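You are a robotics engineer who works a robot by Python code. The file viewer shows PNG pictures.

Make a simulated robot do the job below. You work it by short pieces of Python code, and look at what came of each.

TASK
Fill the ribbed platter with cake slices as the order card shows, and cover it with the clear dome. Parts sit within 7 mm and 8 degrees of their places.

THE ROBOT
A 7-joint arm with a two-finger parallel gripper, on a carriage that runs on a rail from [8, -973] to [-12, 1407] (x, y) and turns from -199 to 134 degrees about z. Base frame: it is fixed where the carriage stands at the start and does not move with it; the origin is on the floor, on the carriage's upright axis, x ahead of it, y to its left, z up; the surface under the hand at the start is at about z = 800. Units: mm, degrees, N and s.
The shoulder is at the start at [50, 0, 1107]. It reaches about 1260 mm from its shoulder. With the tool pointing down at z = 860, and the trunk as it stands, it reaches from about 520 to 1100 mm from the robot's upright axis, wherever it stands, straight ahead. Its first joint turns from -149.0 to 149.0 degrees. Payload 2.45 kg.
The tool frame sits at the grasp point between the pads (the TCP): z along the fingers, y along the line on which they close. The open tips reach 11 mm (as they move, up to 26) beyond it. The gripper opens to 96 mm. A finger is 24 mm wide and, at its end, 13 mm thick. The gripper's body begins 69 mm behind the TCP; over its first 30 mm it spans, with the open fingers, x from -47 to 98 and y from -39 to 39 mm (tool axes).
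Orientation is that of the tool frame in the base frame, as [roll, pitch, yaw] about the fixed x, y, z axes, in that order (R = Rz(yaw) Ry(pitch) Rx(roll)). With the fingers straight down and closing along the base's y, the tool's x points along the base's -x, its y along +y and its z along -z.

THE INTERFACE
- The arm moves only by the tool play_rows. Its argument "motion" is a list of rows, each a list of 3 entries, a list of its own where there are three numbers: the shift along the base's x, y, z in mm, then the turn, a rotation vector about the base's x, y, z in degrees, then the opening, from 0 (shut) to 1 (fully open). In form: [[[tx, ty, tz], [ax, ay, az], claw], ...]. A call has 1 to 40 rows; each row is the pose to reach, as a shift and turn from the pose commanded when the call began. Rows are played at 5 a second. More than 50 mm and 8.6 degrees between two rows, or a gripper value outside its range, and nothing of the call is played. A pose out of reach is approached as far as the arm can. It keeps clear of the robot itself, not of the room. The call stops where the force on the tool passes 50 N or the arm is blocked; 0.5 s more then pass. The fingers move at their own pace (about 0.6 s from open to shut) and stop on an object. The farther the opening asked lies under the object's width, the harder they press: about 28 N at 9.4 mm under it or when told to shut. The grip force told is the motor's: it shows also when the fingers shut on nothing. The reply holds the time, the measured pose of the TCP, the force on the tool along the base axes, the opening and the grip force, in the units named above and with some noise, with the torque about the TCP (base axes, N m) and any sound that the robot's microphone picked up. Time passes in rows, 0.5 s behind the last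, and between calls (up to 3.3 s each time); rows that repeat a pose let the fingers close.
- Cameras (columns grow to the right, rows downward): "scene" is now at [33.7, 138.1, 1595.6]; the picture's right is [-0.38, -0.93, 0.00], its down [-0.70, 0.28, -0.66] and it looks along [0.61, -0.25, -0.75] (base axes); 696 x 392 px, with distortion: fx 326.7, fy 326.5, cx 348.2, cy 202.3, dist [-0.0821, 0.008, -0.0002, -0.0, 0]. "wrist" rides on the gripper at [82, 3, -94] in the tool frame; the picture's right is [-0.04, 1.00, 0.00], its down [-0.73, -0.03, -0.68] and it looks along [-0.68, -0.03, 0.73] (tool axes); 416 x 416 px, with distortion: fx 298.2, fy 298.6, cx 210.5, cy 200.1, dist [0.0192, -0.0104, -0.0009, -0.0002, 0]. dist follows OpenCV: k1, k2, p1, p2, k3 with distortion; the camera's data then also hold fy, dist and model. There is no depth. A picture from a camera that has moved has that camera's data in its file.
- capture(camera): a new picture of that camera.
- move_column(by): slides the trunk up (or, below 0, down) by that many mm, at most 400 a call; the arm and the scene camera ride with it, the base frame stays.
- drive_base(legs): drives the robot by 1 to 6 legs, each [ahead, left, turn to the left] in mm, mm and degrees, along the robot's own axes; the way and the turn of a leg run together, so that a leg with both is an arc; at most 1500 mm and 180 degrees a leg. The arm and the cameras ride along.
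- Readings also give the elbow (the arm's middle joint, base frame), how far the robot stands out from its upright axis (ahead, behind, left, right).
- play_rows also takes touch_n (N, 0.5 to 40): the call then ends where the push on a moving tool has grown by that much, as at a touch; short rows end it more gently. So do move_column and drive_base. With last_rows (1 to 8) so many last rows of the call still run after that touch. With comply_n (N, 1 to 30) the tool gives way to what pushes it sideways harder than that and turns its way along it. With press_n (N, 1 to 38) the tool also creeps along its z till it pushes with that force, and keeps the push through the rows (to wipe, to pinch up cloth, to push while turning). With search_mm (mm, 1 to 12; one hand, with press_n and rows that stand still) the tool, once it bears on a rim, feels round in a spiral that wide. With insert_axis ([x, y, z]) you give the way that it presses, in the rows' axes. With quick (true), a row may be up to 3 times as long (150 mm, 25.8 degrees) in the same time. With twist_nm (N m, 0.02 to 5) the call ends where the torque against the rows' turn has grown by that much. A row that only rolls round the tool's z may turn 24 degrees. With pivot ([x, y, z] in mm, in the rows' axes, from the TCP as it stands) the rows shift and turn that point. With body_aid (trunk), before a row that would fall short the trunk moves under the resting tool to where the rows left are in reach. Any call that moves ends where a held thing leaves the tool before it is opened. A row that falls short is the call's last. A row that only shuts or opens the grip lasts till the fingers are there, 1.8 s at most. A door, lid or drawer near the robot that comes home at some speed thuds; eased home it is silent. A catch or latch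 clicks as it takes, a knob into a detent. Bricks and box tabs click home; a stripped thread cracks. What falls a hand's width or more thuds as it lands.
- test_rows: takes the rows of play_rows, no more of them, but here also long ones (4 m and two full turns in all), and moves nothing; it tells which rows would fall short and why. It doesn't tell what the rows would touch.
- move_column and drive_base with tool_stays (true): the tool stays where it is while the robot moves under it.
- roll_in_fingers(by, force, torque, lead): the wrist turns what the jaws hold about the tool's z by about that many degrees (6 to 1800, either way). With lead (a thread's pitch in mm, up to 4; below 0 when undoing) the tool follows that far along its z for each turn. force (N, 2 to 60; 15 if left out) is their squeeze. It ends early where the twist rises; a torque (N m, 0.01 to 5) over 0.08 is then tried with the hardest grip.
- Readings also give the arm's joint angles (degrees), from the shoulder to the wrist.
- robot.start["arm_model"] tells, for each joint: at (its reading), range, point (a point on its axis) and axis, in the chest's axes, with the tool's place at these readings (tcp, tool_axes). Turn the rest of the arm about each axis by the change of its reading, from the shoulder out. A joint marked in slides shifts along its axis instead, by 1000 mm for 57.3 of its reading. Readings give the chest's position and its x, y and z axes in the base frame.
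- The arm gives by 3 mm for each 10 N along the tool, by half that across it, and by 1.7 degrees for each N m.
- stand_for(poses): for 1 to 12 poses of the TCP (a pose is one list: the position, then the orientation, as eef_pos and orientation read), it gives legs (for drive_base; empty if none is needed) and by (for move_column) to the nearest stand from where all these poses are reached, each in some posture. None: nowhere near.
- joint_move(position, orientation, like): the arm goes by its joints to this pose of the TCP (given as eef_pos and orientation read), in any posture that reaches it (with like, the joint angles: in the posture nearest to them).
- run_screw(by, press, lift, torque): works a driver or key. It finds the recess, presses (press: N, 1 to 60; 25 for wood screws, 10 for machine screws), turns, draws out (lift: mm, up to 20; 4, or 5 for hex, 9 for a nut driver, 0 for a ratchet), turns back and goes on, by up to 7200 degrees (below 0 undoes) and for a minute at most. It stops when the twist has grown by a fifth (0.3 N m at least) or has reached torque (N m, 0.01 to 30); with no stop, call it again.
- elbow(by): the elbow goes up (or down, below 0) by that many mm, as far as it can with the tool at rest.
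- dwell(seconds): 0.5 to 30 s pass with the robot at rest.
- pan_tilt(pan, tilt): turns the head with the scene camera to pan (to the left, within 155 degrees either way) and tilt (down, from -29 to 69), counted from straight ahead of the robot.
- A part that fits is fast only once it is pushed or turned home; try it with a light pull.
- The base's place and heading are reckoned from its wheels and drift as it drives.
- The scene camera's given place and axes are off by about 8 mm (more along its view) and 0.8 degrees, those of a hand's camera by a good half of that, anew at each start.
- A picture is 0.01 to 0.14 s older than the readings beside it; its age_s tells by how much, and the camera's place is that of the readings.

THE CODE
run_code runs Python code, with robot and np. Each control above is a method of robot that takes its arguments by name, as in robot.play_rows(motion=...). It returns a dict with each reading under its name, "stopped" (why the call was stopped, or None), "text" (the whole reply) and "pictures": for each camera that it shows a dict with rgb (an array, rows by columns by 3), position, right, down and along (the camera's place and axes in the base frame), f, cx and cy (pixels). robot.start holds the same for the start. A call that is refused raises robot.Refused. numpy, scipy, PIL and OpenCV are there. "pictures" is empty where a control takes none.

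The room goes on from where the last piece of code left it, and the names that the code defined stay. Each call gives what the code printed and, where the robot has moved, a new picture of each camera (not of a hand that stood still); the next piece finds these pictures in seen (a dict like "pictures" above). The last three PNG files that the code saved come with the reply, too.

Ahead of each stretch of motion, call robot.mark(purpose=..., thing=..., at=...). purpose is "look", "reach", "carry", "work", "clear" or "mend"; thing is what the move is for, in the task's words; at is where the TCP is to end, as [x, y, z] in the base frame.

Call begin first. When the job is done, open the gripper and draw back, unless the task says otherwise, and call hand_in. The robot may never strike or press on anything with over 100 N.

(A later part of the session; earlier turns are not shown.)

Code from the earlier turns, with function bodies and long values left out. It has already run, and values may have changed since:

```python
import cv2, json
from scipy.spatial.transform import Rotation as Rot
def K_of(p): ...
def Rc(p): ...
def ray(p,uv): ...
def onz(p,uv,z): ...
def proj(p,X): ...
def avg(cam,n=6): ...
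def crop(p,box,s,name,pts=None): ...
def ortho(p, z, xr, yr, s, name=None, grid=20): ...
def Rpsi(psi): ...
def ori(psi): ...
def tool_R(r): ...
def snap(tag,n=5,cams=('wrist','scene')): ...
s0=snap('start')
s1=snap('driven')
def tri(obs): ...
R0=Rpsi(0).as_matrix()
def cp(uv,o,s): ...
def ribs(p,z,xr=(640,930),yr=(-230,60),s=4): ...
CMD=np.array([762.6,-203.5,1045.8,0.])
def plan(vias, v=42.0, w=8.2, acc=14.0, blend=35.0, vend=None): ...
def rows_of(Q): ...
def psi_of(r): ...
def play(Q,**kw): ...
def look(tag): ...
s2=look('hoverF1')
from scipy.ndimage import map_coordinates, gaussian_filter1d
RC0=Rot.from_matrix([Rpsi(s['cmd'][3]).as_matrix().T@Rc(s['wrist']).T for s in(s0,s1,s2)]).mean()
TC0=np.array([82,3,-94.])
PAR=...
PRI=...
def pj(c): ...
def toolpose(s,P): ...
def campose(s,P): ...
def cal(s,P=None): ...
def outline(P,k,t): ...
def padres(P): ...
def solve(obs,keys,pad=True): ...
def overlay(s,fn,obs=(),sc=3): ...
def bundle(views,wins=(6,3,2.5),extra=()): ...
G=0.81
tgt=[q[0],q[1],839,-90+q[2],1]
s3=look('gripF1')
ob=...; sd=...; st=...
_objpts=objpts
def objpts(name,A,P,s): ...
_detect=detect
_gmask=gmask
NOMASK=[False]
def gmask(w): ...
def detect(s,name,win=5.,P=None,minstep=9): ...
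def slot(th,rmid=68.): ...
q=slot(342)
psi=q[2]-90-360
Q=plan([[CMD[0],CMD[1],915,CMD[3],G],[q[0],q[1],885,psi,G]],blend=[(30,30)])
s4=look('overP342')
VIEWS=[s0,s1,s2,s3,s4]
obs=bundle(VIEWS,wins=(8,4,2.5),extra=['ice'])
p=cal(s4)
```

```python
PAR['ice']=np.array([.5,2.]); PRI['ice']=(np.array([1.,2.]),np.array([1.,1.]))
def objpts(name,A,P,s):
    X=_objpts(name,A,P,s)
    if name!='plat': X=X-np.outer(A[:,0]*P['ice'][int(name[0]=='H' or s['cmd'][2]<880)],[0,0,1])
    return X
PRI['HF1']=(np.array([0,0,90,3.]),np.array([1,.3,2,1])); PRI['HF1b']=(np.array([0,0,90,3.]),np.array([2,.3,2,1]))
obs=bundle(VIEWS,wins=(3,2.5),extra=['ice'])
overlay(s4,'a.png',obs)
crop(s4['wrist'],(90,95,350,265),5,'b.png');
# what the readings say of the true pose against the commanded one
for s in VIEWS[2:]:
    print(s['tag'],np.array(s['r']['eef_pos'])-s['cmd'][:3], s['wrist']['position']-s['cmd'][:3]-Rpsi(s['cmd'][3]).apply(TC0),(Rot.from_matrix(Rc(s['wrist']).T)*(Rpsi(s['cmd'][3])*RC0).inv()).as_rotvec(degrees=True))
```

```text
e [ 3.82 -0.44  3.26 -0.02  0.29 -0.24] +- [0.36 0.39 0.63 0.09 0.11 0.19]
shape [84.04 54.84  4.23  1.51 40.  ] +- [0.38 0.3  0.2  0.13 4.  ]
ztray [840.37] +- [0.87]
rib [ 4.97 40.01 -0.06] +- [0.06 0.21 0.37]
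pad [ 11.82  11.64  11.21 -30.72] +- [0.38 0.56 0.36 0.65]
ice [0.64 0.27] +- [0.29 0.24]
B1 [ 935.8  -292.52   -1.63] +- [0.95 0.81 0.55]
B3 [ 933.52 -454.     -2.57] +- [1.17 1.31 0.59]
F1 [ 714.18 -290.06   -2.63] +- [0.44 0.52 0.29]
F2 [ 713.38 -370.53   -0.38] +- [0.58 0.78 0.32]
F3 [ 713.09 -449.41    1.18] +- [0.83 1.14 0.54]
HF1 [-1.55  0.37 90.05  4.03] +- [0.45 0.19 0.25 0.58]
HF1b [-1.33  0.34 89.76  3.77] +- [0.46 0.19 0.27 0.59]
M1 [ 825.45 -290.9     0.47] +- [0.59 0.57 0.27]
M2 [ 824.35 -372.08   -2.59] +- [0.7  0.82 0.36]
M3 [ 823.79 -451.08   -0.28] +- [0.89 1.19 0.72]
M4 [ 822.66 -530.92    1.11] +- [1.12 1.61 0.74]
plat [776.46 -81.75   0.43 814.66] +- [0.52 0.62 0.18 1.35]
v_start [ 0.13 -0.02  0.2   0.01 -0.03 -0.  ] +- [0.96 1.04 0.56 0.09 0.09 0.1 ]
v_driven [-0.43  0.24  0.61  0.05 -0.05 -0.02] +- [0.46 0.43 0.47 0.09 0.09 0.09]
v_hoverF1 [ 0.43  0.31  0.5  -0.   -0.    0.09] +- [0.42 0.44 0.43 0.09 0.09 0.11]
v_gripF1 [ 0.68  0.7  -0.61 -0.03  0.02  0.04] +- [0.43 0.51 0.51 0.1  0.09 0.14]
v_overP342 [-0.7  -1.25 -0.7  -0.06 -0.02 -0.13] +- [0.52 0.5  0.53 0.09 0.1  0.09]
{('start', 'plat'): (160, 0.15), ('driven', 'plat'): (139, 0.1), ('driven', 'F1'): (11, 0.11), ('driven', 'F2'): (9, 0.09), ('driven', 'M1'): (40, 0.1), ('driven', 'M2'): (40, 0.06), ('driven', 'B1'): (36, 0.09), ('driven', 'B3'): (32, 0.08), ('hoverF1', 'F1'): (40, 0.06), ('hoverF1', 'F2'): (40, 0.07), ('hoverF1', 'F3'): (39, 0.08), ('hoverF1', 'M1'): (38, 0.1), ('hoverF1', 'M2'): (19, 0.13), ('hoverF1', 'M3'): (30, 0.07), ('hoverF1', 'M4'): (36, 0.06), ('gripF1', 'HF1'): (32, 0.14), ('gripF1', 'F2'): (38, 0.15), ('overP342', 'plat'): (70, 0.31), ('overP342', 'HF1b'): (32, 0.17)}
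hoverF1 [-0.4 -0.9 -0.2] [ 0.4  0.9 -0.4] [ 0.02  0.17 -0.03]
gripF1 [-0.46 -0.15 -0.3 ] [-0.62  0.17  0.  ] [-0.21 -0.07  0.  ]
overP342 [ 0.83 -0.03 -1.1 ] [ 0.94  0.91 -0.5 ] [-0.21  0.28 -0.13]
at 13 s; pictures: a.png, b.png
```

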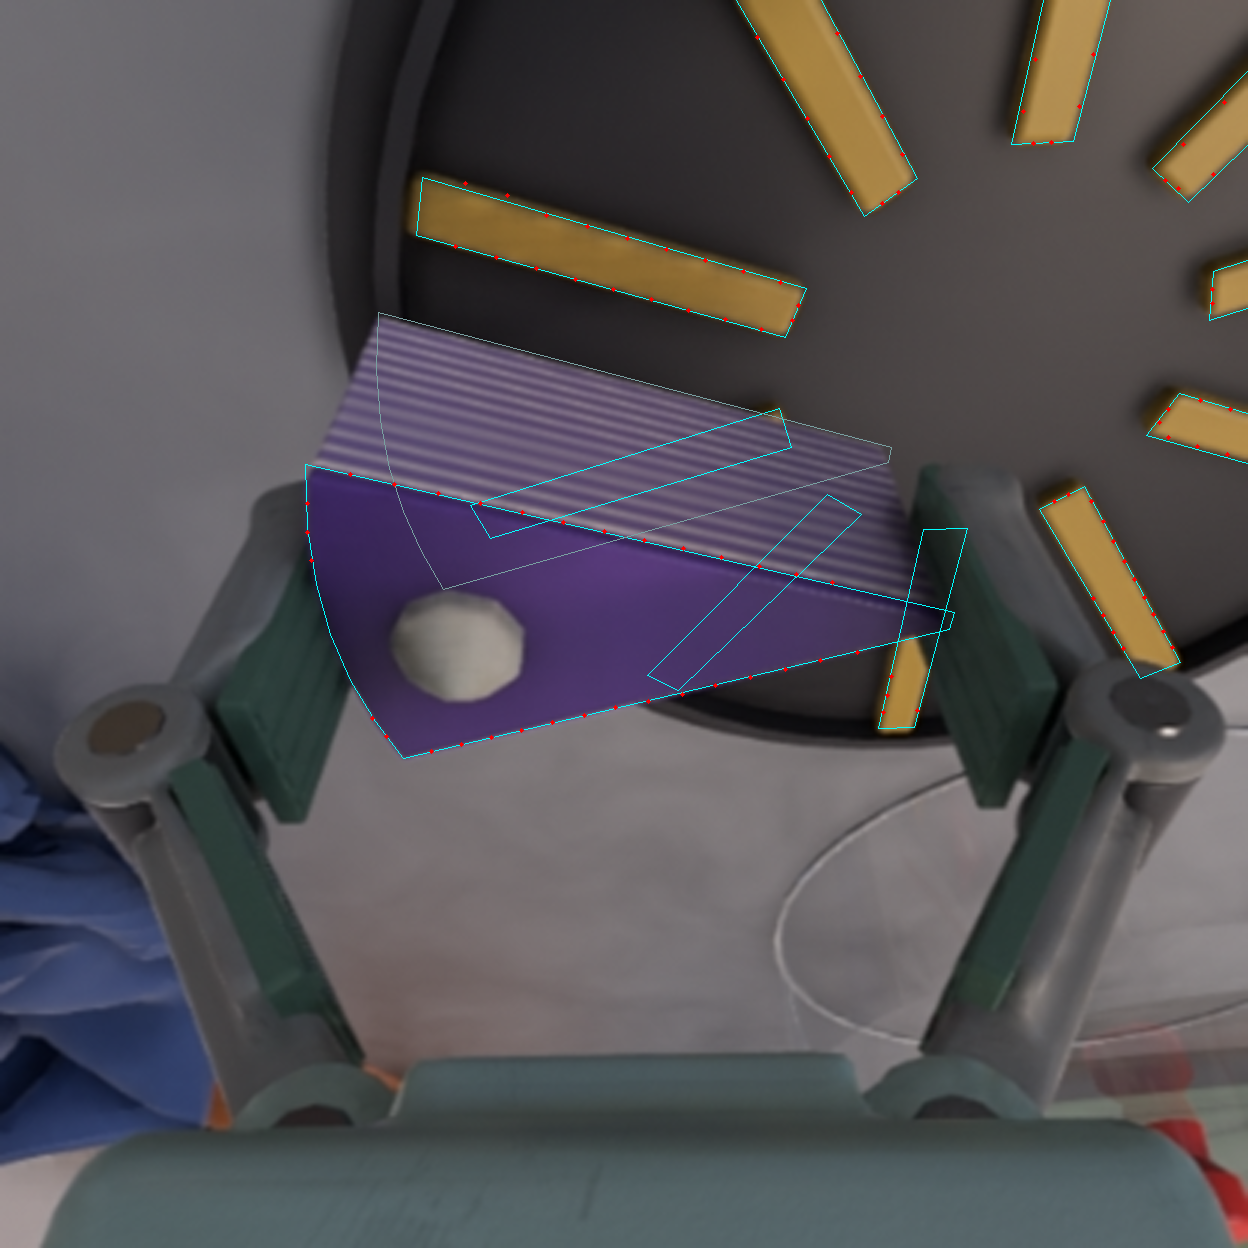

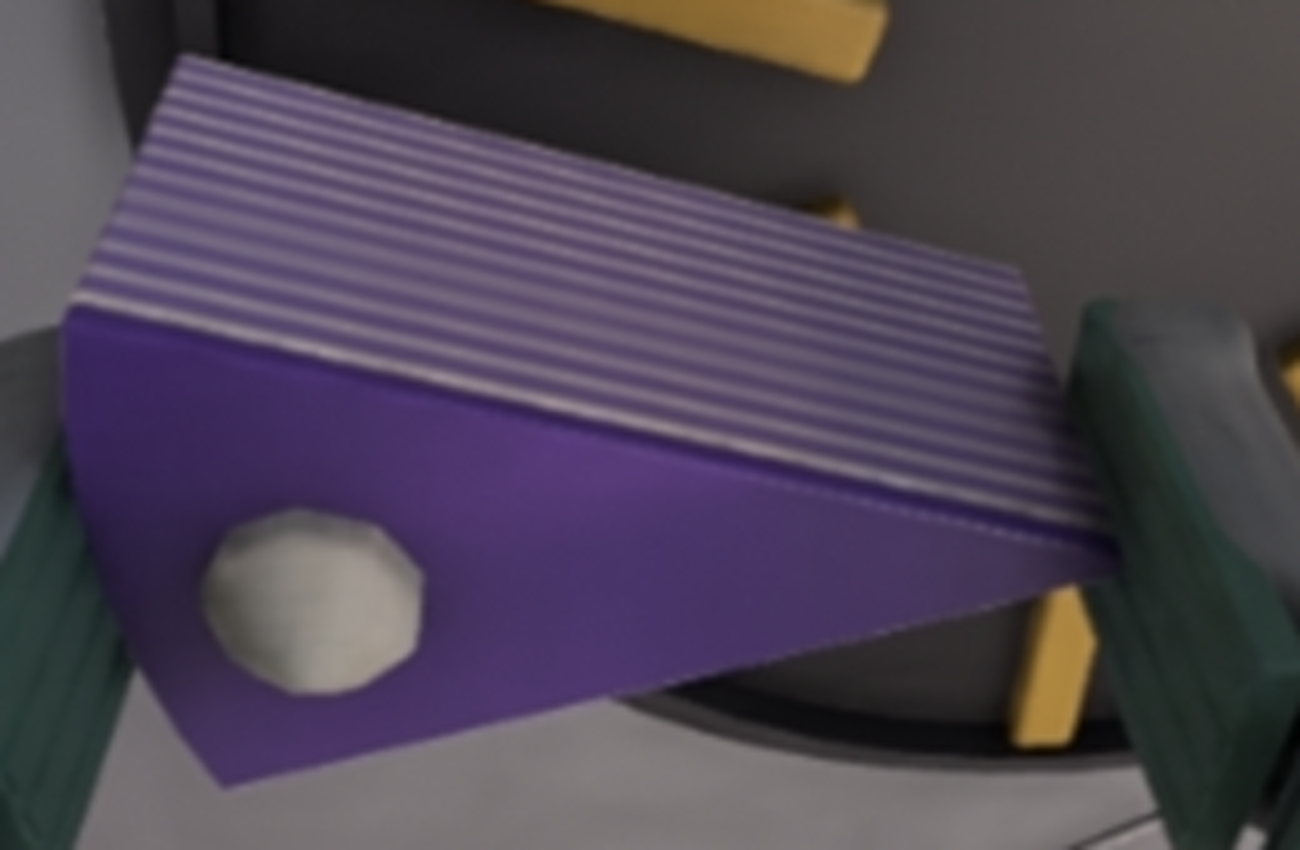

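```python
def place_cmd(s,H,th,rmid=67.5,dlat=0.,dyaw=0.):
    q=slot(th,rmid); t=np.radians(th); q[:2]+=dlat*np.array([-np.sin(t),np.cos(t)]); q[2]+=dyaw
    v=PAR.get('v_'+s['tag'],np.zeros(6)) if s else np.zeros(6)
    psi=(q[2]-H[2]+180)%360-180
    xy=q[:2]-Rot.from_euler('z',psi,degrees=True).apply([H[0],H[1],0])[:2]-v[:2]
    return xy,psi-v[5]
H=PAR['HF1b'].copy(); H[0]=-0.9
xy,psi=place_cmd(s4,H,342); print(xy,psi)
robot.mark(purpose='carry',thing='purple cake slice',at=[round(xy[0],1),round(xy[1],1),846.5])
zs=[880,875,870,865,860,856,853,851,849,847.5,846,845]
Q=[[xy[0],xy[1],z,psi,G] for z in zs]
r=play(Q,touch_n=3)
s5=look('downP342'); s5['objs']=['plat','HF1c']; PAR['HF1c']=PAR['HF1b'].copy(); PRI['HF1c']=PRI['HF1b']
PRI['v_downP342']=(np.zeros(6),np.array([2,2,2,.2,.2,.3]))
def local(s,keys,wins=(7,3,2.5)):
    for win in wins:
        ob=[o for o in(detect(s,n,win) for n in s['objs']) if o]
        sd,st=solve(ob,keys)
    for k in keys: print(k,PAR[k],'+-',sd[k])
    print(st); return ob
ob=local(s5,['v_downP342','HF1c'])
overlay(s5,'a.png',ob); crop(s5['wrist'],(90,40,350,265),5,'b.png');
```

```text
[ 842.1  -100.11] 72.80256901126708
STOPPED time: 16.2
eef_pos: [841.7, -100.0, 847.4]
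orientation: [-180.0, -0.1, -107.2]
wrist_force: [0.1, -0.4, 0.7]
moment: [0.02, -0.01, 0.03]
grip_width: 84.1
grasp_force: 15.7
joint angles: [-8.3, 86.9, 11.5, 7.9, -0.1, -87.0, -64.4]
elbow: [743.0, -114.4, 1069.0]
joints allow a turn about the tool's z of: [230.0, -100.0]
trunk travel left (down, up): [-612.0, 98.0]
robot x, y, heading: [2.2, -213.9, 0.2]
stands out: [902.0, 267.0, 1834.0, 968.0]
chest position: [0.0, -215.9, 1106.5]
chest axes: [[1.0, -0.0001, 0.0], [0.0001, 1.0, 0.0], [0.0, 0.0, 1.0]]
head pan, tilt: [-22.1, 48.9]
stopped in row 12: the force on the tool changed by as much as was asked; the commanded pose now lies on the row's line, as far along as the tool got
12 rows t 16.2 cmd [ 841.7 -100.   847.4   72.8] eef [841.7, -100.0, 847.4] [-180.0, -0.1, -107.2] F [0.1, -0.4, 0.7] M [0.02, -0.01, 0.03] w 84.1 15.7
   ["joints allow a turn about the tool's z of: [230.0, -100.0]", "stopped in row 12: the force on the tool changed by as much as was asked; the commanded pose now lies on the row's line, as far along as the tool got"]
v_downP342 [-1.36 -1.53 -0.13 -0.08  0.05 -0.09] +- [0.17 0.34 0.5  0.13 0.15 0.08]
HF1c [-1.59  0.43 89.9   3.97] +- [0.22 0.13 0.18 0.25]
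{('downP342', 'plat'): (57, 0.5), ('downP342', 'HF1c'): (31, 0.11)}
at 16 s; pictures: scene, wrist, a.png, b.png
```

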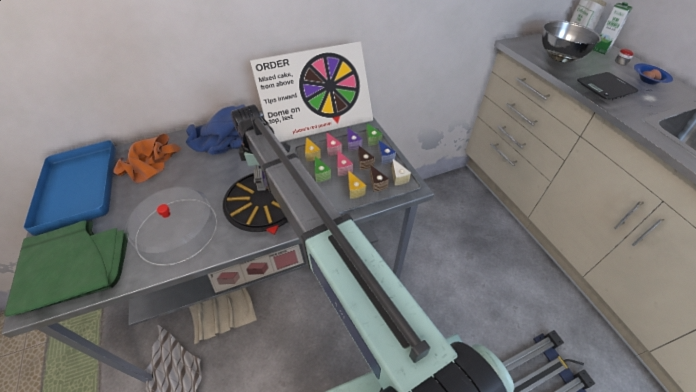

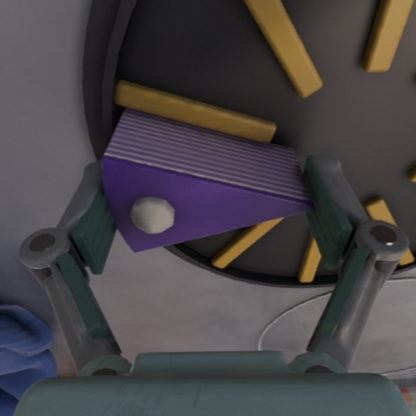

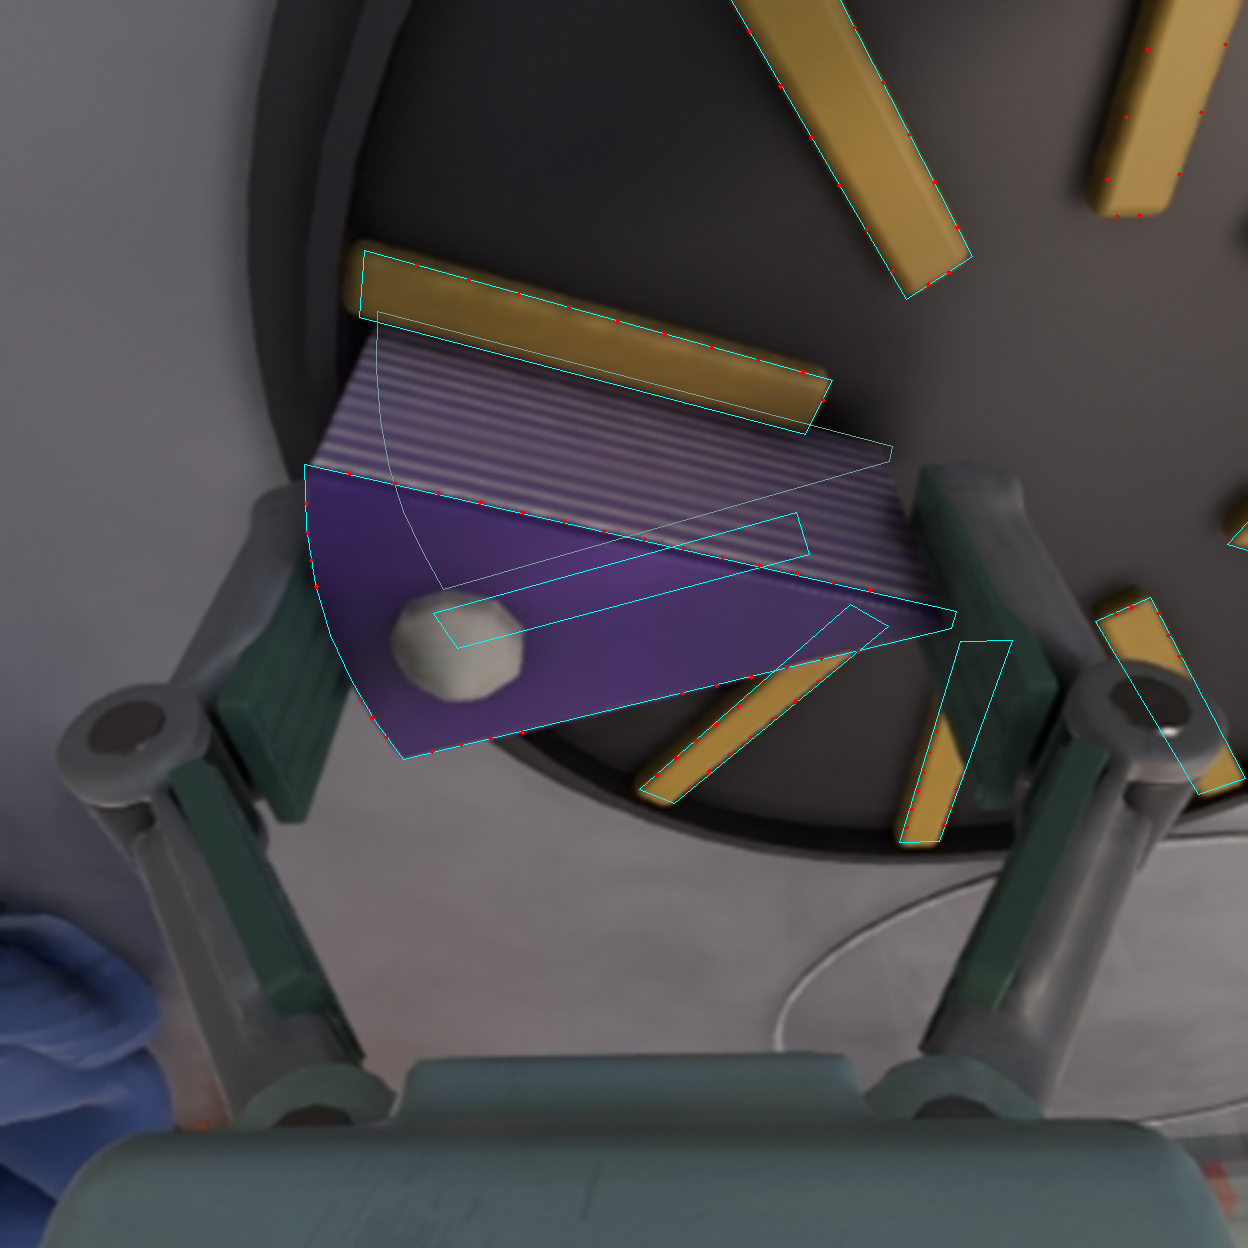

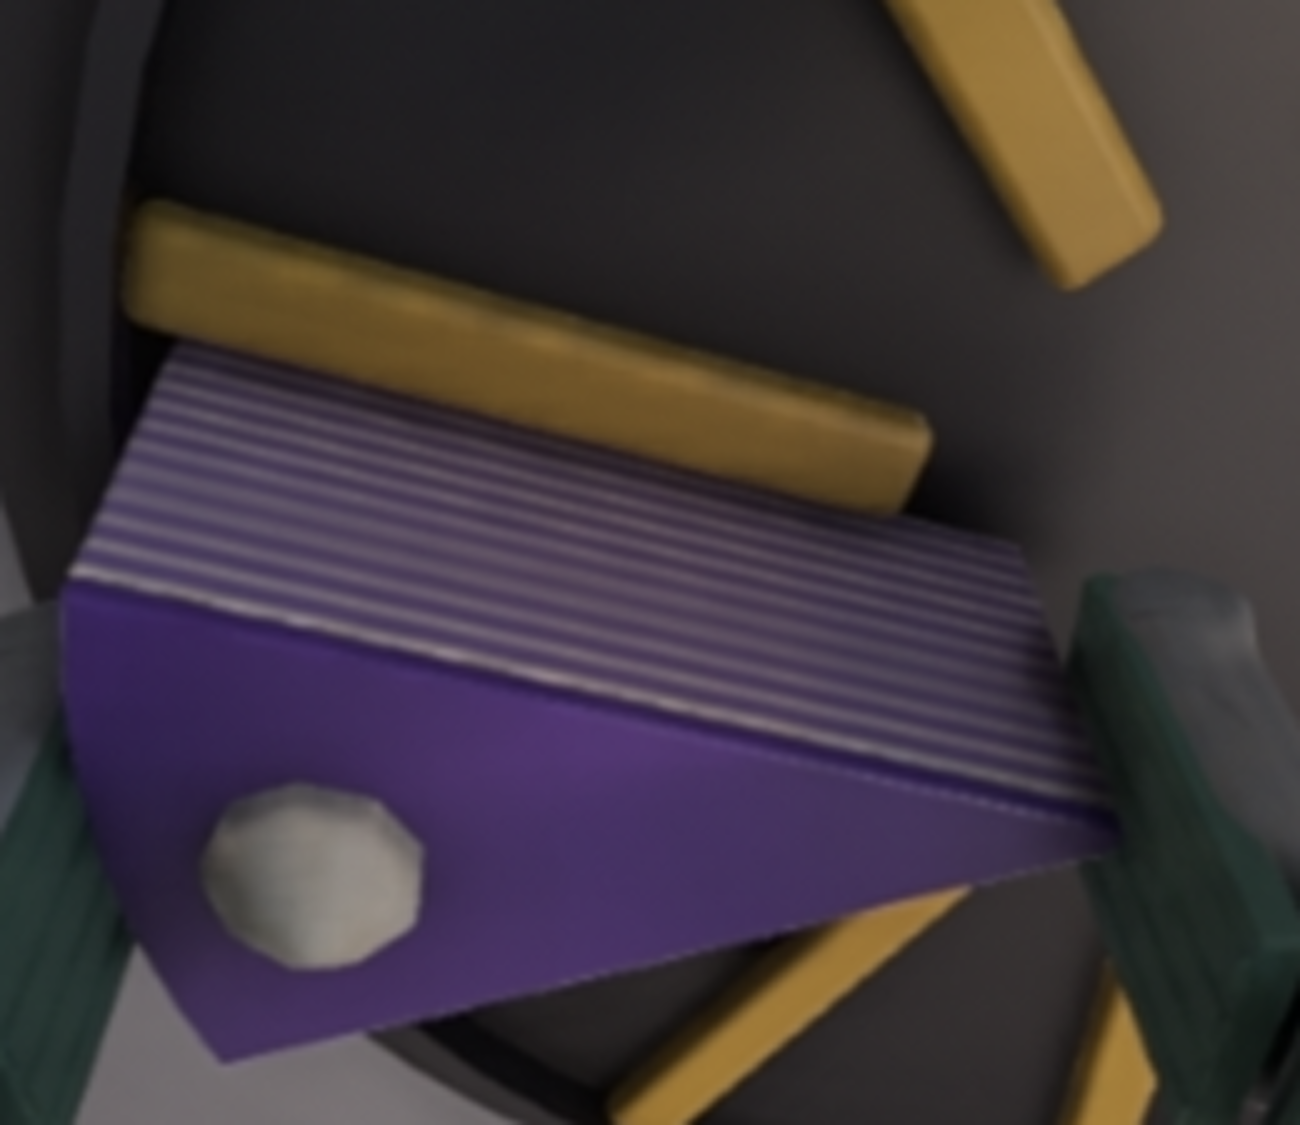

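```python
def fix_cmd(Q):   # after a touch the commanded pose lies on the vertical line of the rows
    CMD[0],CMD[1],CMD[3]=Q[-1][0],Q[-1][1],Q[-1][3]
fix_cmd(Q); s5['cmd']=CMD.copy(); del PRI['v_downP342']; PAR['v_downP342']*=0.5
def grasp_pose(name,side,off):
    q=PAR[name]; psi=side+q[2]
    return q[:2]-Rot.from_euler('z',psi,degrees=True).apply([off,0,0])[:2],psi
COL=dict(F1='purple',F2='yellow',F3='brown',M1='green',M2='pink',M3='brown',B1='yellow',B2='pink',B3='purple',B4='green')
def at(xy,z): return [round(float(xy[0]),1),round(float(xy[1]),1),float(z)]
def release_and_hover(prev,name,side,off,zh=885,zv=900):
    xy,psi=grasp_pose(name,side,off)
    robot.mark(purpose='clear',thing=COL[prev]+' cake slice',at=at(CMD,round(CMD[2],1)))
    play([[*CMD,1]])
    s=look('rel'+prev)
    robot.mark(purpose='reach',thing=COL[name]+' cake slice',at=at(xy,839))
    Q=plan([[CMD[0],CMD[1],zv,CMD[3],1],[*xy,zh,psi,1]],blend=[(22,30)])
    t=robot.test_rows(motion=rows_of(Q))['text']; assert t.startswith('every'),t
    play(Q)
    return s,look('hover'+name)
PAR['zplat']=np.array([850.]); PAR['P342']=slot(342,67.5)
s6,s7=release_and_hover('F1','M2',90,4)
s6['objs']=['plat','P342']; s7['objs']=['M2','M1']
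VIEWS+=[s5,s6,s7]
obs=bundle(VIEWS,wins=(7,3,2.5),extra=['ice','zplat'])
overlay(s6,'a.png',obs);overlay(s7,'b.png',obs); print(slot(342,67.5))
```

```text
1 rows t 16.8 cmd [ 842.1  -100.11  847.4    72.8 ] eef [841.6, -100.4, 845.7] [-180.0, -0.1, -107.2] F [0.8, -0.6, 0.3] M [0.01, 0.03, 0.02] w 95.9 0.1
   ['mean force: [0.15, 0.37, 0.37]', "joints allow a turn about the tool's z of: [230.0, -100.0]"]
11 rows t 19.5 cmd [ 824.17 -376.08  885.     87.41] eef [825.2, -375.3, 884.4] [179.9, 0.2, -92.7] F [-0.1, -0.2, 0.4] M [0.0, 0.0, 0.01] w 95.9 0.1
   ["joints allow a turn about the tool's z of: [270.0, -70.0]"]
e [ 3.68 -0.83  3.66 -0.12  0.38 -0.35] +- [0.31 0.31 0.55 0.08 0.08 0.14]
shape [83.38 54.47  4.27  1.63 40.  ] +- [0.29 0.24 0.17 0.11 4.  ]
ztray [841.67] +- [0.66]
rib [ 5.06 40.07 -1.07] +- [0.05 0.17 0.22]
pad [ 11.82  12.03  11.18 -30.19] +- [0.38 0.53 0.36 0.59]
ice [-0.07  0.15] +- [0.24 0.23]
zplat [851.68] +- [0.72]
B1 [ 933.19 -290.64   -1.54] +- [0.58 0.53 0.54]
B3 [ 930.87 -449.97   -2.52] +- [0.77 0.78 0.57]
F1 [ 714.12 -288.59   -2.48] +- [0.37 0.35 0.27]
F2 [ 713.61 -367.98   -0.38] +- [0.44 0.45 0.31]
F3 [ 713.63 -445.53    1.18] +- [0.63 0.69 0.54]
HF1 [-2.05  0.25 90.07  3.95] +- [0.38 0.17 0.23 0.52]
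HF1b [-1.91  0.22 89.85  3.75] +- [0.39 0.17 0.23 0.52]
HF1c [-2.13  0.31 89.93  3.94] +- [0.38 0.17 0.23 0.52]
M1 [ 824.11 -289.24    0.51] +- [0.37 0.35 0.22]
M2 [ 823.16 -369.37   -2.43] +- [0.45 0.43 0.26]
M3 [ 822.8  -447.04   -0.17] +- [0.63 0.73 0.73]
M4 [ 821.81 -525.44    1.25] +- [0.81 1.02 0.73]
P342 [ 839.85 -103.15  522.67] +- [0.41 0.52 0.24]
plat [776.66 -80.61   0.48 812.64] +- [0.37 0.49 0.14 0.97]
v_start [ 0.37  0.97  0.24  0.01 -0.03 -0.05] +- [0.82 0.88 0.56 0.09 0.09 0.08]
v_driven [-0.02  0.43  0.08  0.12 -0.08 -0.05] +- [0.43 0.41 0.41 0.08 0.09 0.07]
v_hoverF1 [0.18 0.44 0.47 0.06 0.04 0.12] +- [0.38 0.43 0.4  0.09 0.09 0.1 ]
v_gripF1 [ 0.56  0.93  0.14 -0.08  0.02  0.03] +- [0.4  0.52 0.42 0.1  0.09 0.14]
v_overP342 [-0.13 -0.69 -0.67 -0.02 -0.01 -0.21] +- [0.34 0.37 0.44 0.09 0.09 0.08]
v_downP342 [-0.1  -0.23 -0.15 -0.05 -0.01  0.27] +- [0.34 0.39 0.46 0.09 0.09 0.09]
v_relF1 [-0.8  -0.13  0.   -0.03  0.   -0.11] +- [0.34 0.37 0.45 0.09 0.09 0.08]
v_hoverM2 [ 0.27 -0.83 -0.11  0.03 -0.   -0.03] +- [0.45 0.52 0.41 0.09 0.1  0.11]
{('start', 'plat'): (160, 0.23), ('driven', 'plat'): (139, 0.12), ('driven', 'F1'): (11, 0.19), ('driven', 'F2'): (9, 0.13), ('driven', 'M1'): (40, 0.1), ('driven', 'M2'): (38, 0.07), ('driven', 'B1'): (36, 0.08), ('driven', 'B3'): (32, 0.08), ('hoverF1', 'F1'): (40, 0.06), ('hoverF1', 'F2'): (40, 0.1), ('hoverF1', 'F3'): (39, 0.14), ('hoverF1', 'M1'): (38, 0.1), ('hoverF1', 'M2'): (19, 0.16), ('hoverF1', 'M3'): (30, 0.11), ('hoverF1', 'M4'): (36, 0.1), ('gripF1', 'HF1'): (32, 0.14), ('gripF1', 'F2'): (38, 0.26), ('overP342', 'plat'): (71, 0.25), ('overP342', 'HF1b'): (33, 0.19), ('downP342', 'plat'): (51, 0.47), ('downP342', 'HF1c'): (31, 0.12), ('relF1', 'plat'): (61, 0.24), ('relF1', 'P342'): (32, 0.07), ('hoverM2',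 'M2'): (27, 0.07), ('hoverM2', 'M1'): (40, 0.2)}
[ 841.03 -100.93  522.48]
at 19 s; pictures: scene, wrist, a.png, b.png
```

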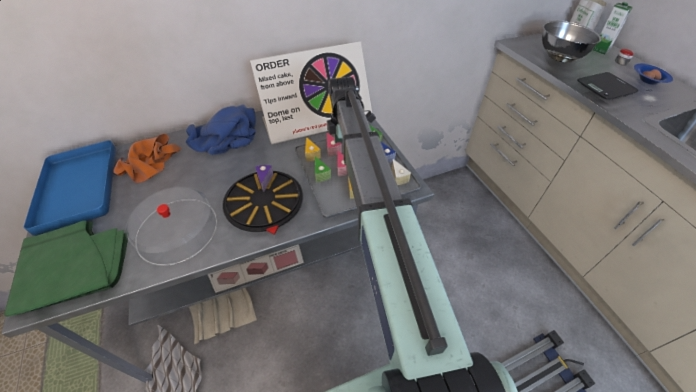

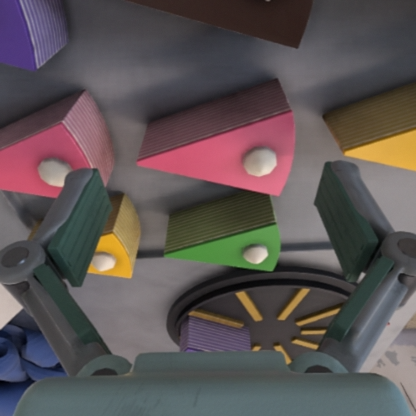

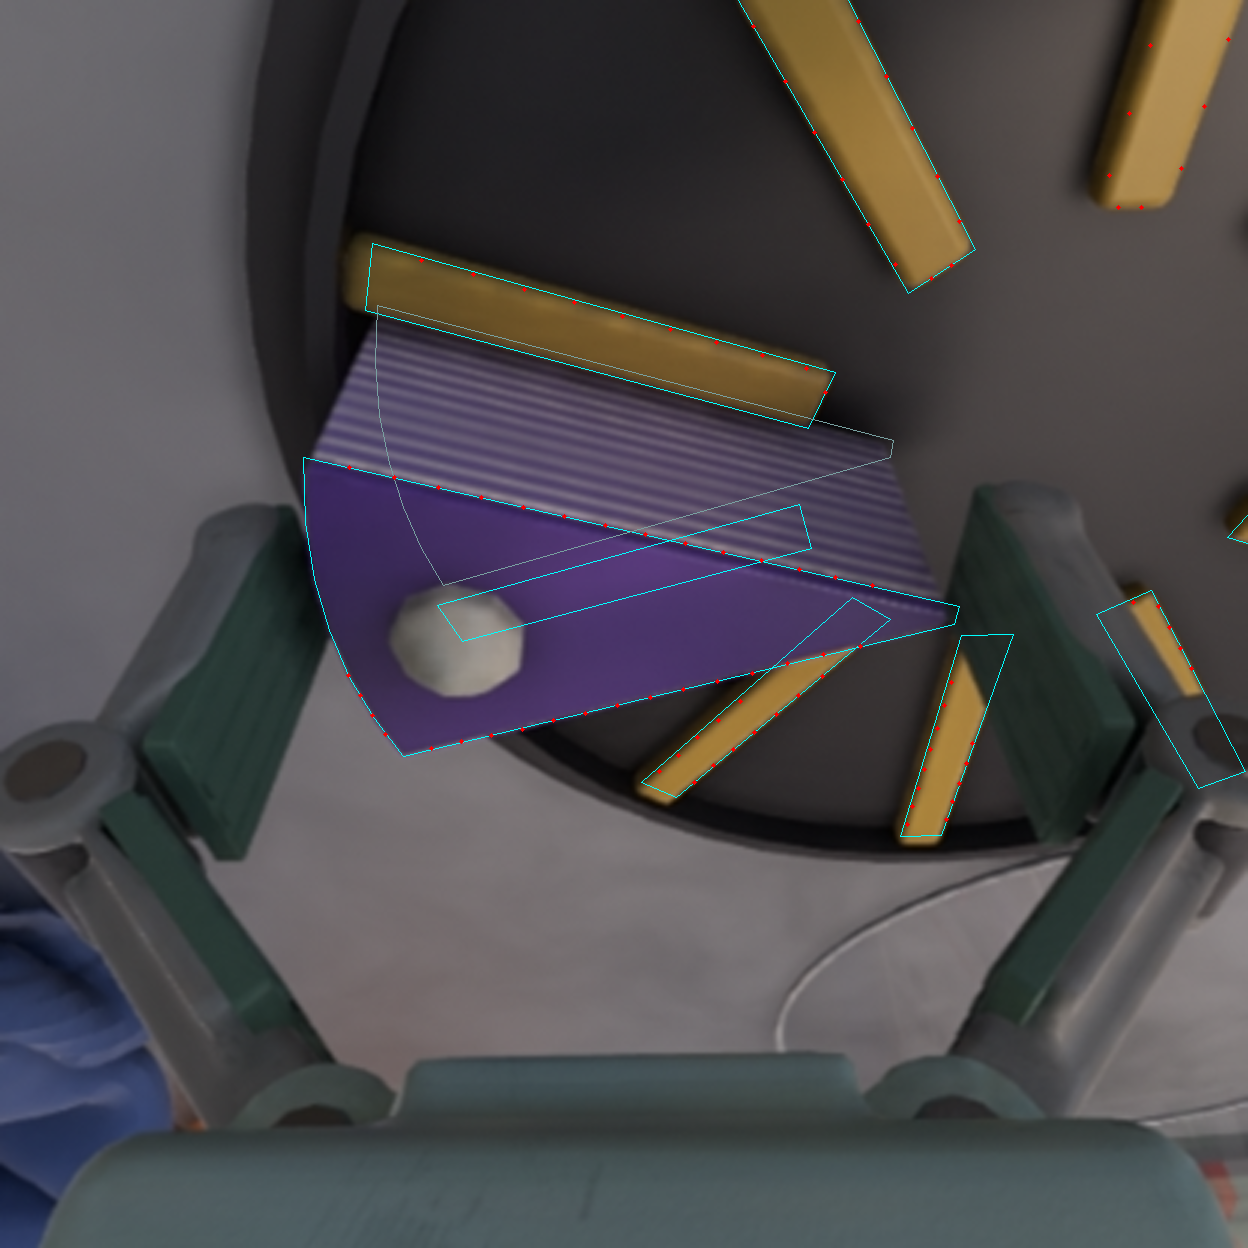

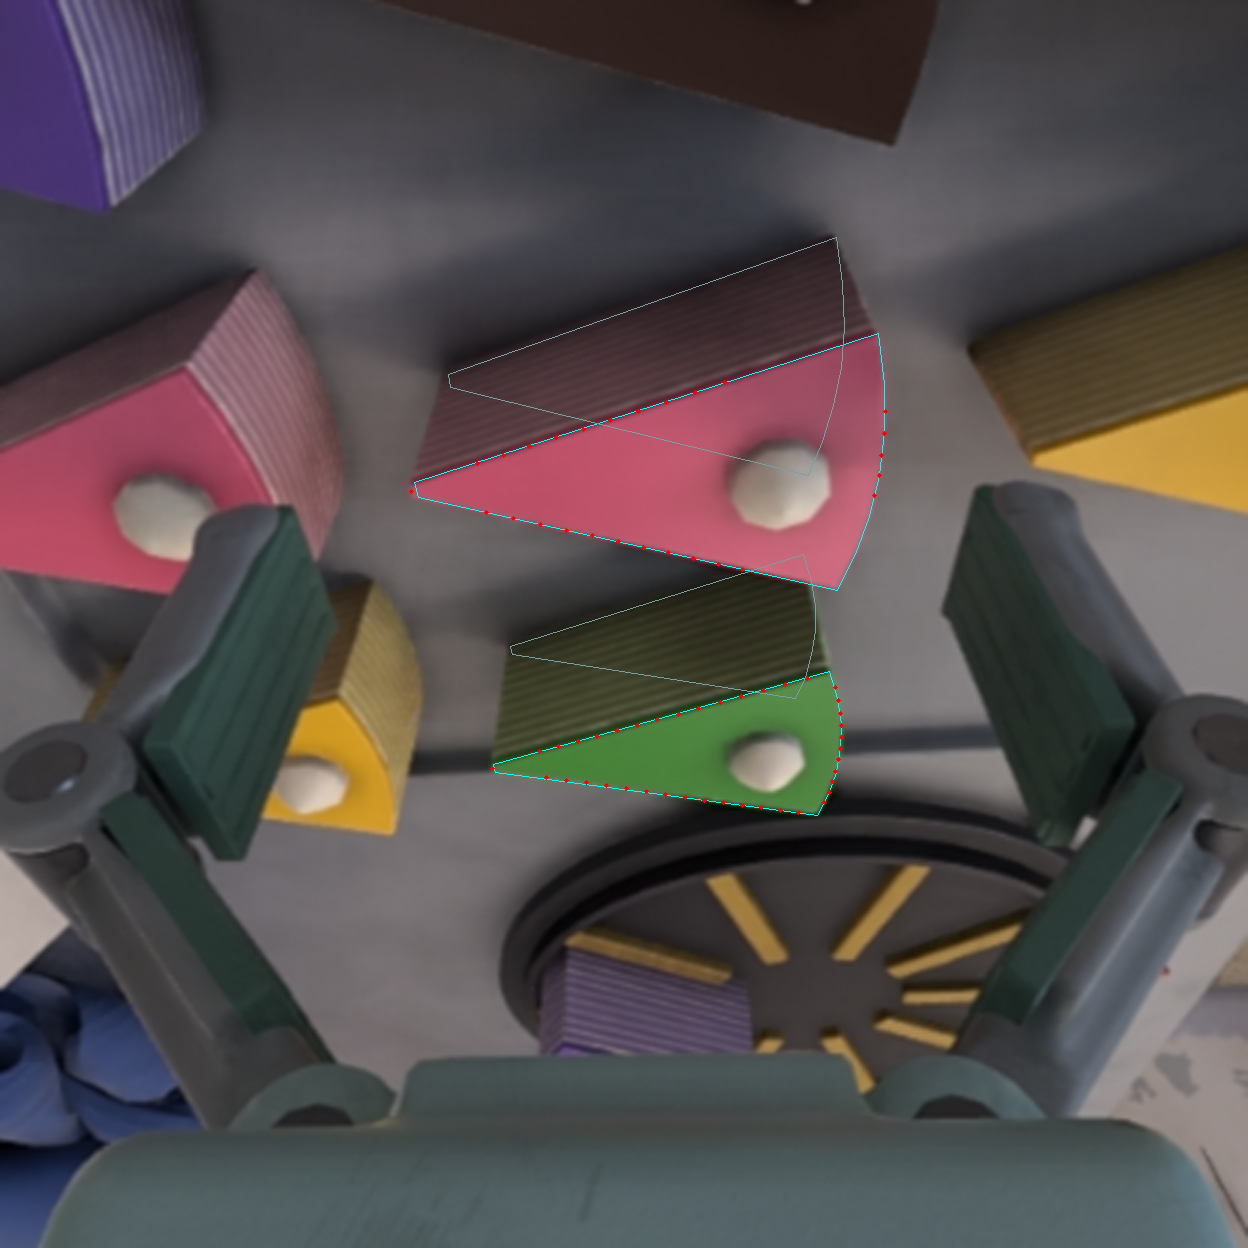

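```python
RHO=1.0
def objpts(name,A,P,s):
    if name=='plat':   # A: rib, side, t, low, dx,dy,dz
        cx,cy,a,z=P['plat']; hw,ri,h=P['rib']; th=np.radians(a+36*A[:,0])
        u=np.where(A[:,1]==0,ri+RHO,45+58*A[:,2]); v=np.where(A[:,1]==0,(2*A[:,2]-1)*hw,A[:,1]*(hw-RHO))
        X=np.c_[cx+u*np.cos(th)-v*np.sin(th),cy+u*np.sin(th)+v*np.cos(th),z-RHO+0*u]
        return X+A[:,4:7] if A.shape[1]>4 else X
    u,v=outline(P,A[:,1],A[:,2]); q=P[name]; th=np.radians(q[2]); dz=-P['shape'][4]*A[:,3]
    z=q[3] if len(q)>3 else (P['zplat'][0] if name[0]=='P' else P['ztray'][0])
    if len(q)>4: b=np.radians(q[4]); v,dz=v*np.cos(b)-dz*np.sin(b),v*np.sin(b)+dz*np.cos(b)
    X=np.c_[q[0]+u*np.cos(th)-v*np.sin(th),q[1]+u*np.sin(th)+v*np.cos(th),z+dz]
    if name[0]=='H': t,R=toolpose(s,P); X=t+X@(R@R0.T).T
    return X
HULL=np.array([[0,k,t,l] for k in(0,1,2) for t in(0,.25,.5,.75,1) for l in(0,1)],float)
def detect(s,name,win=5.,P=None,minstep=6):
    P=P or PAR; o,R=campose(s,P); A=[]; f=lambda A:objpts(name,np.array(A,float),P,s)
    if name=='plat':
        for n in range(10):
            for sd in(1,-1): A+=[[n,sd,t,0] for t in np.linspace(0,1,9)]
            A+=[[n,0,t,0] for t in(.35,.65)]
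    else:
        for k in(0,1): A+=[[0,k,t,0] for t in np.linspace(.06,.85,12)]
        A+=[[0,2,t,0] for t in np.linspace(.08,.92,11)]
    A=np.array(A,float); X=f(A); B=A.copy(); B[:,2]+=.01; T=f(B)-X
    N=np.cross(T,[0,0,1]); N/=np.linalg.norm(N,axis=1,keepdims=True)
    C=np.array([X[A[:,0]==n].mean(0) for n in A[:,0]]); N*=np.sign(((X-C)*N).sum(1))[:,None]
    V=(o-X)/np.linalg.norm(o-X,axis=1,keepdims=True); fc=(V*N).sum(1); facing=fc>0
    W=np.where(facing,np.where(fc<.1,.5,.15),1.)
    if name=='plat':
        M=np.cross(V,T); M/=np.linalg.norm(M,axis=1,keepdims=True); M*=np.sign((M*N).sum(1))[:,None]; A=np.c_[A,RHO*M]; X=f(A); top=np.ones(len(A),bool)
    else:
        top=np.ones(len(A),bool); lo=fc>.2; A2=A[lo].copy(); A2[:,3]=1
        ex=[(A2,T[lo],N[lo],np.full(lo.sum(),1. if s['tag'].startswith('over') and name[0]=='H' else .3))] if not(name[0]=='P' or s['tag'][:4]=='down') else []
        ax=f([[0,3,.5,0]])[0]-f([[0,2,.5,0]])[0]; ax/=np.linalg.norm(ax)
        for k in(0,1):
            if fc[A[:,1]==k].mean()>.25 and fc[A[:,1]==1-k].mean()<-.1:
                ls=np.linspace(.12,.8,6); tipfront=(o-f([[0,3,.5,0]])[0])@ax>0
                ex.append((np.array([[0,1-k if tipfront else k,1,l] for l in ls]),np.tile([0,0,.1],(6,1)),np.tile(ax,(6,1)),np.ones(6)))
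                if fc[A[:,1]==2][-1 if k==0 else 0]<0:
                    ex.append((np.array([[0,k,0,l] for l in ls]),np.tile([0,0,.1],(6,1)),np.tile(-ax,(6,1)),np.ones(6)))
        for a_,t_,n_,w_ in ex: A=np.r_[A,a_];T=np.r_[T,t_];N=np.r_[N,n_];W=np.r_[W,w_];top=np.r_[top,np.zeros(len(a_),bool)]
        X=f(A)
    c=(X-o)@R; ok=(c[:,2]>20)&(np.hypot(c[:,0],c[:,1])<1.2*c[:,2]); c[~ok]=[0,0,1]
    uv=pj(c); tt=pj(c+T@R)-uv; n=np.c_[-tt[:,1],tt[:,0]]; n/=np.linalg.norm(n,axis=1,keepdims=True)+1e-12
    n*=np.sign(((pj(c+.1*N@R)-uv)*n).sum(1))[:,None]
    m=_gmask(s.get('r',{}).get('grip_width',96.4))
    if name[0]=='H': m*=0; ok&=~((A[:,2]==1)&(A[:,3]<.45))
    else:
      for other in s.get('objs',[])+s.get('occ',[]):
        if other in(name,'plat'): continue
        Y=objpts(other,HULL,P,s); cc=(Y-o)@R
        if (cc[:,2]>20).all() and (np.hypot(cc[:,0],cc[:,1])<2*cc[:,2]).all():
            mm=np.zeros_like(m); cv2.fillConvexPoly(mm,cv2.convexHull(pj(cc).round().astype(np.int32)),1); mm=cv2.dilate(mm,np.ones((9,9),np.uint8))
            iu=np.clip(uv.round().astype(int),0,415)
            front=name=='plat' or other[0]=='H' or np.linalg.norm(Y.mean(0)-o)<np.linalg.norm(f(HULL).mean(0)-o)
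            if front: ok&=~((mm[iu[:,1],iu[:,0]]>0)&(X[:,2]<Y[:,2].max()-3.5))
    ok&=(uv>4).all(1)&(uv<411).all(1); iu=np.clip(uv.round().astype(int),0,415); ok&=m[iu[:,1],iu[:,0]]==0
    img=s['wrist']['rgb'].astype(float)
    ds=np.arange(-win-3,win+3.01,.25); pts=uv[:,None]+n[:,None]*ds[None,:,None]; tg=np.c_[n[:,1],-n[:,0]]
    pr=np.mean([np.stack([map_coordinates(img[...,ch],[pts[...,1]+k*tg[:,1:2],pts[...,0]+k*tg[:,0:1]],order=1,mode='nearest') for ch in range(3)],-1) for k in(-2,-1,0,1,2)],0)
    ft=pr-pr.mean(-1,keepdims=True)*(.6 if name!='plat' else 0)
    g=np.linalg.norm(gaussian_filter1d(ft,2.5,axis=1,order=1),axis=2)*4
    j=np.argmax(g*np.exp(-.5*(ds/win)**2)*(abs(ds)<=win),axis=1); ar=np.arange(len(j))
    a,b,c_=g[ar,j-1],g[ar,j],g[ar,j+1]; off=ds[j]+.25*np.clip((a-c_)/(2*(a-2*b+c_)-1e-9),-2,2)
    ok&=(b>minstep/3)&(abs(ds[j])<win); ins=pr[ar,j-10]
    if (ok&top).sum()<4: return None
    if name=='plat': ok&=(ins[:,0]-ins[:,2]>25)&(pr[ar,j+11].max(1)<100)
    else: ok&=~top|(np.linalg.norm(ins-np.median(ins[ok&top],0),axis=1)<50)
    if ok.sum()<5: return None
    return dict(s=s,name=name,A=A[ok],uv=(uv+n*off[:,None])[ok],n=(n*W[:,None])[ok])
for k in('HF1','HF1b','HF1c'):
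    PAR[k]=np.array([-.5,0,90,2,0.]); PRI[k]=(np.array([0,0,90,2.5,0]),np.array([2,.3,2,1.5,.3 if k=='HF1' else .7]))
PAR['P342']=slot(342,67.2); PAR['zplat'][0]=850; PAR['plat'][3]=814.5; PAR['rib'][2]=3.5
PRI['shape'][1][0]=1.0
obs=bundle(VIEWS,wins=(5,3,2.5),extra=['zplat'])
overlay(s6,'a.png',obs);overlay(s4,'b.png',obs); print(slot(342,67.5))
```

```text
e [ 4.08 -0.52  3.09 -0.19  0.18 -0.32] +- [0.32 0.32 0.64 0.08 0.08 0.15]
shape [83.24 54.57  4.54  1.85 39.72] +- [0.25 0.25 0.12 0.16 0.36]
ztray [842.93] +- [0.74]
rib [ 4.93 40.05  3.5 ] +- [0.05 0.2  2.  ]
pad [ 11.84  11.47  11.25 -30.97] +- [0.38 0.57 0.36 0.67]
zplat [851.] +- [0.78]
B1 [ 933.75 -290.69   -1.62] +- [0.75 0.55 0.5 ]
B3 [ 931.48 -450.24   -1.44] +- [1.04 0.87 1.17]
F1 [ 714.33 -288.38   -2.53] +- [0.37 0.37 0.36]
F2 [ 713.64 -367.8    -0.43] +- [0.43 0.47 0.38]
F3 [ 713.22 -446.13    0.94] +- [0.61 0.76 0.76]
HF1 [-0.28 -0.31 90.36  3.42 -0.13] +- [0.35 0.15 0.34 0.63 0.27]
HF1b [-0.68 -0.   89.55  3.68  0.26] +- [0.38 0.16 0.25 0.63 0.42]
HF1c [-0.64 -0.1  90.01  3.61 -0.28] +- [0.4  0.17 0.39 0.64 0.45]
M1 [ 823.93 -289.34    0.42] +- [0.41 0.36 0.32]
M2 [ 823.15 -369.46   -2.5 ] +- [0.45 0.43 0.27]
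M3 [ 822.57 -447.91    0.1 ] +- [0.77 0.85 1.3 ]
M4 [ 821.75 -527.12    0.14] +- [0.93 1.13 1.39]
P342 [ 841.49 -101.25  522.52] +- [0.39 0.46 0.46]
plat [777.01 -80.64   0.58 815.04] +- [0.38 0.51 0.15 1.03]
v_start [-0.14  0.37  0.03  0.   -0.    0.09] +- [0.85 0.91 0.57 0.09 0.1  0.09]
v_driven [-0.16  0.08  0.45  0.04 -0.01  0.02] +- [0.44 0.42 0.43 0.08 0.09 0.08]
v_hoverF1 [-0.1   0.55  0.17  0.01  0.02  0.04] +- [0.4  0.42 0.4  0.09 0.09 0.11]
v_gripF1 [ 0.3   0.51  0.32 -0.01  0.    0.05] +- [0.38 0.45 0.4  0.1  0.1  0.14]
v_overP342 [ 0.47 -0.72 -0.28 -0.02 -0.02 -0.12] +- [0.34 0.37 0.46 0.1  0.09 0.08]
v_downP342 [-0.64 -0.59 -0.13 -0.    0.01 -0.  ] +- [0.34 0.37 0.45 0.09 0.09 0.09]
v_relF1 [-0.22  0.16  0.03  0.01  0.02 -0.03] +- [0.34 0.37 0.45 0.09 0.09 0.09]
v_hoverM2 [ 0.37 -0.02 -0.58  0.04 -0.   -0.01] +- [0.46 0.53 0.38 0.09 0.1  0.12]
{('start', 'plat'): (160, 0.05), ('driven', 'plat'): (139, 0.05), ('driven', 'F1'): (8, 0.1), ('driven', 'F2'): (17, 0.09), ('driven', 'M1'): (46, 0.1), ('driven', 'M2'): (63, 0.03), ('driven', 'B1'): (42, 0.03), ('driven', 'B3'): (49, 0.05), ('hoverF1', 'F1'): (59, 0.07), ('hoverF1', 'F2'): (59, 0.07), ('hoverF1', 'F3'): (47, 0.07), ('hoverF1', 'M1'): (43, 0.06), ('hoverF1', 'M2'): (38, 0.07), ('hoverF1', 'M3'): (30, 0.06), ('hoverF1', 'M4'): (40, 0.07), ('gripF1', 'HF1'): (52, 0.3), ('gripF1', 'F2'): (48, 0.14), ('overP342', 'plat'): (71, 0.14), ('overP342', 'HF1b'): (55, 0.25), ('downP342', 'plat'): (57, 0.14), ('downP342', 'HF1c'): (44, 0.27), ('relF1', 'plat'): (62, 0.11), ('relF1', 'P342'): (39, 0.3), ('hoverM2', 'M2'): (59, 0.18), ('hoverM2', 'M1'): (50, 0.13)}
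[ 841.42 -100.85  522.58]
at 19 s; pictures: a.png, b.png
```

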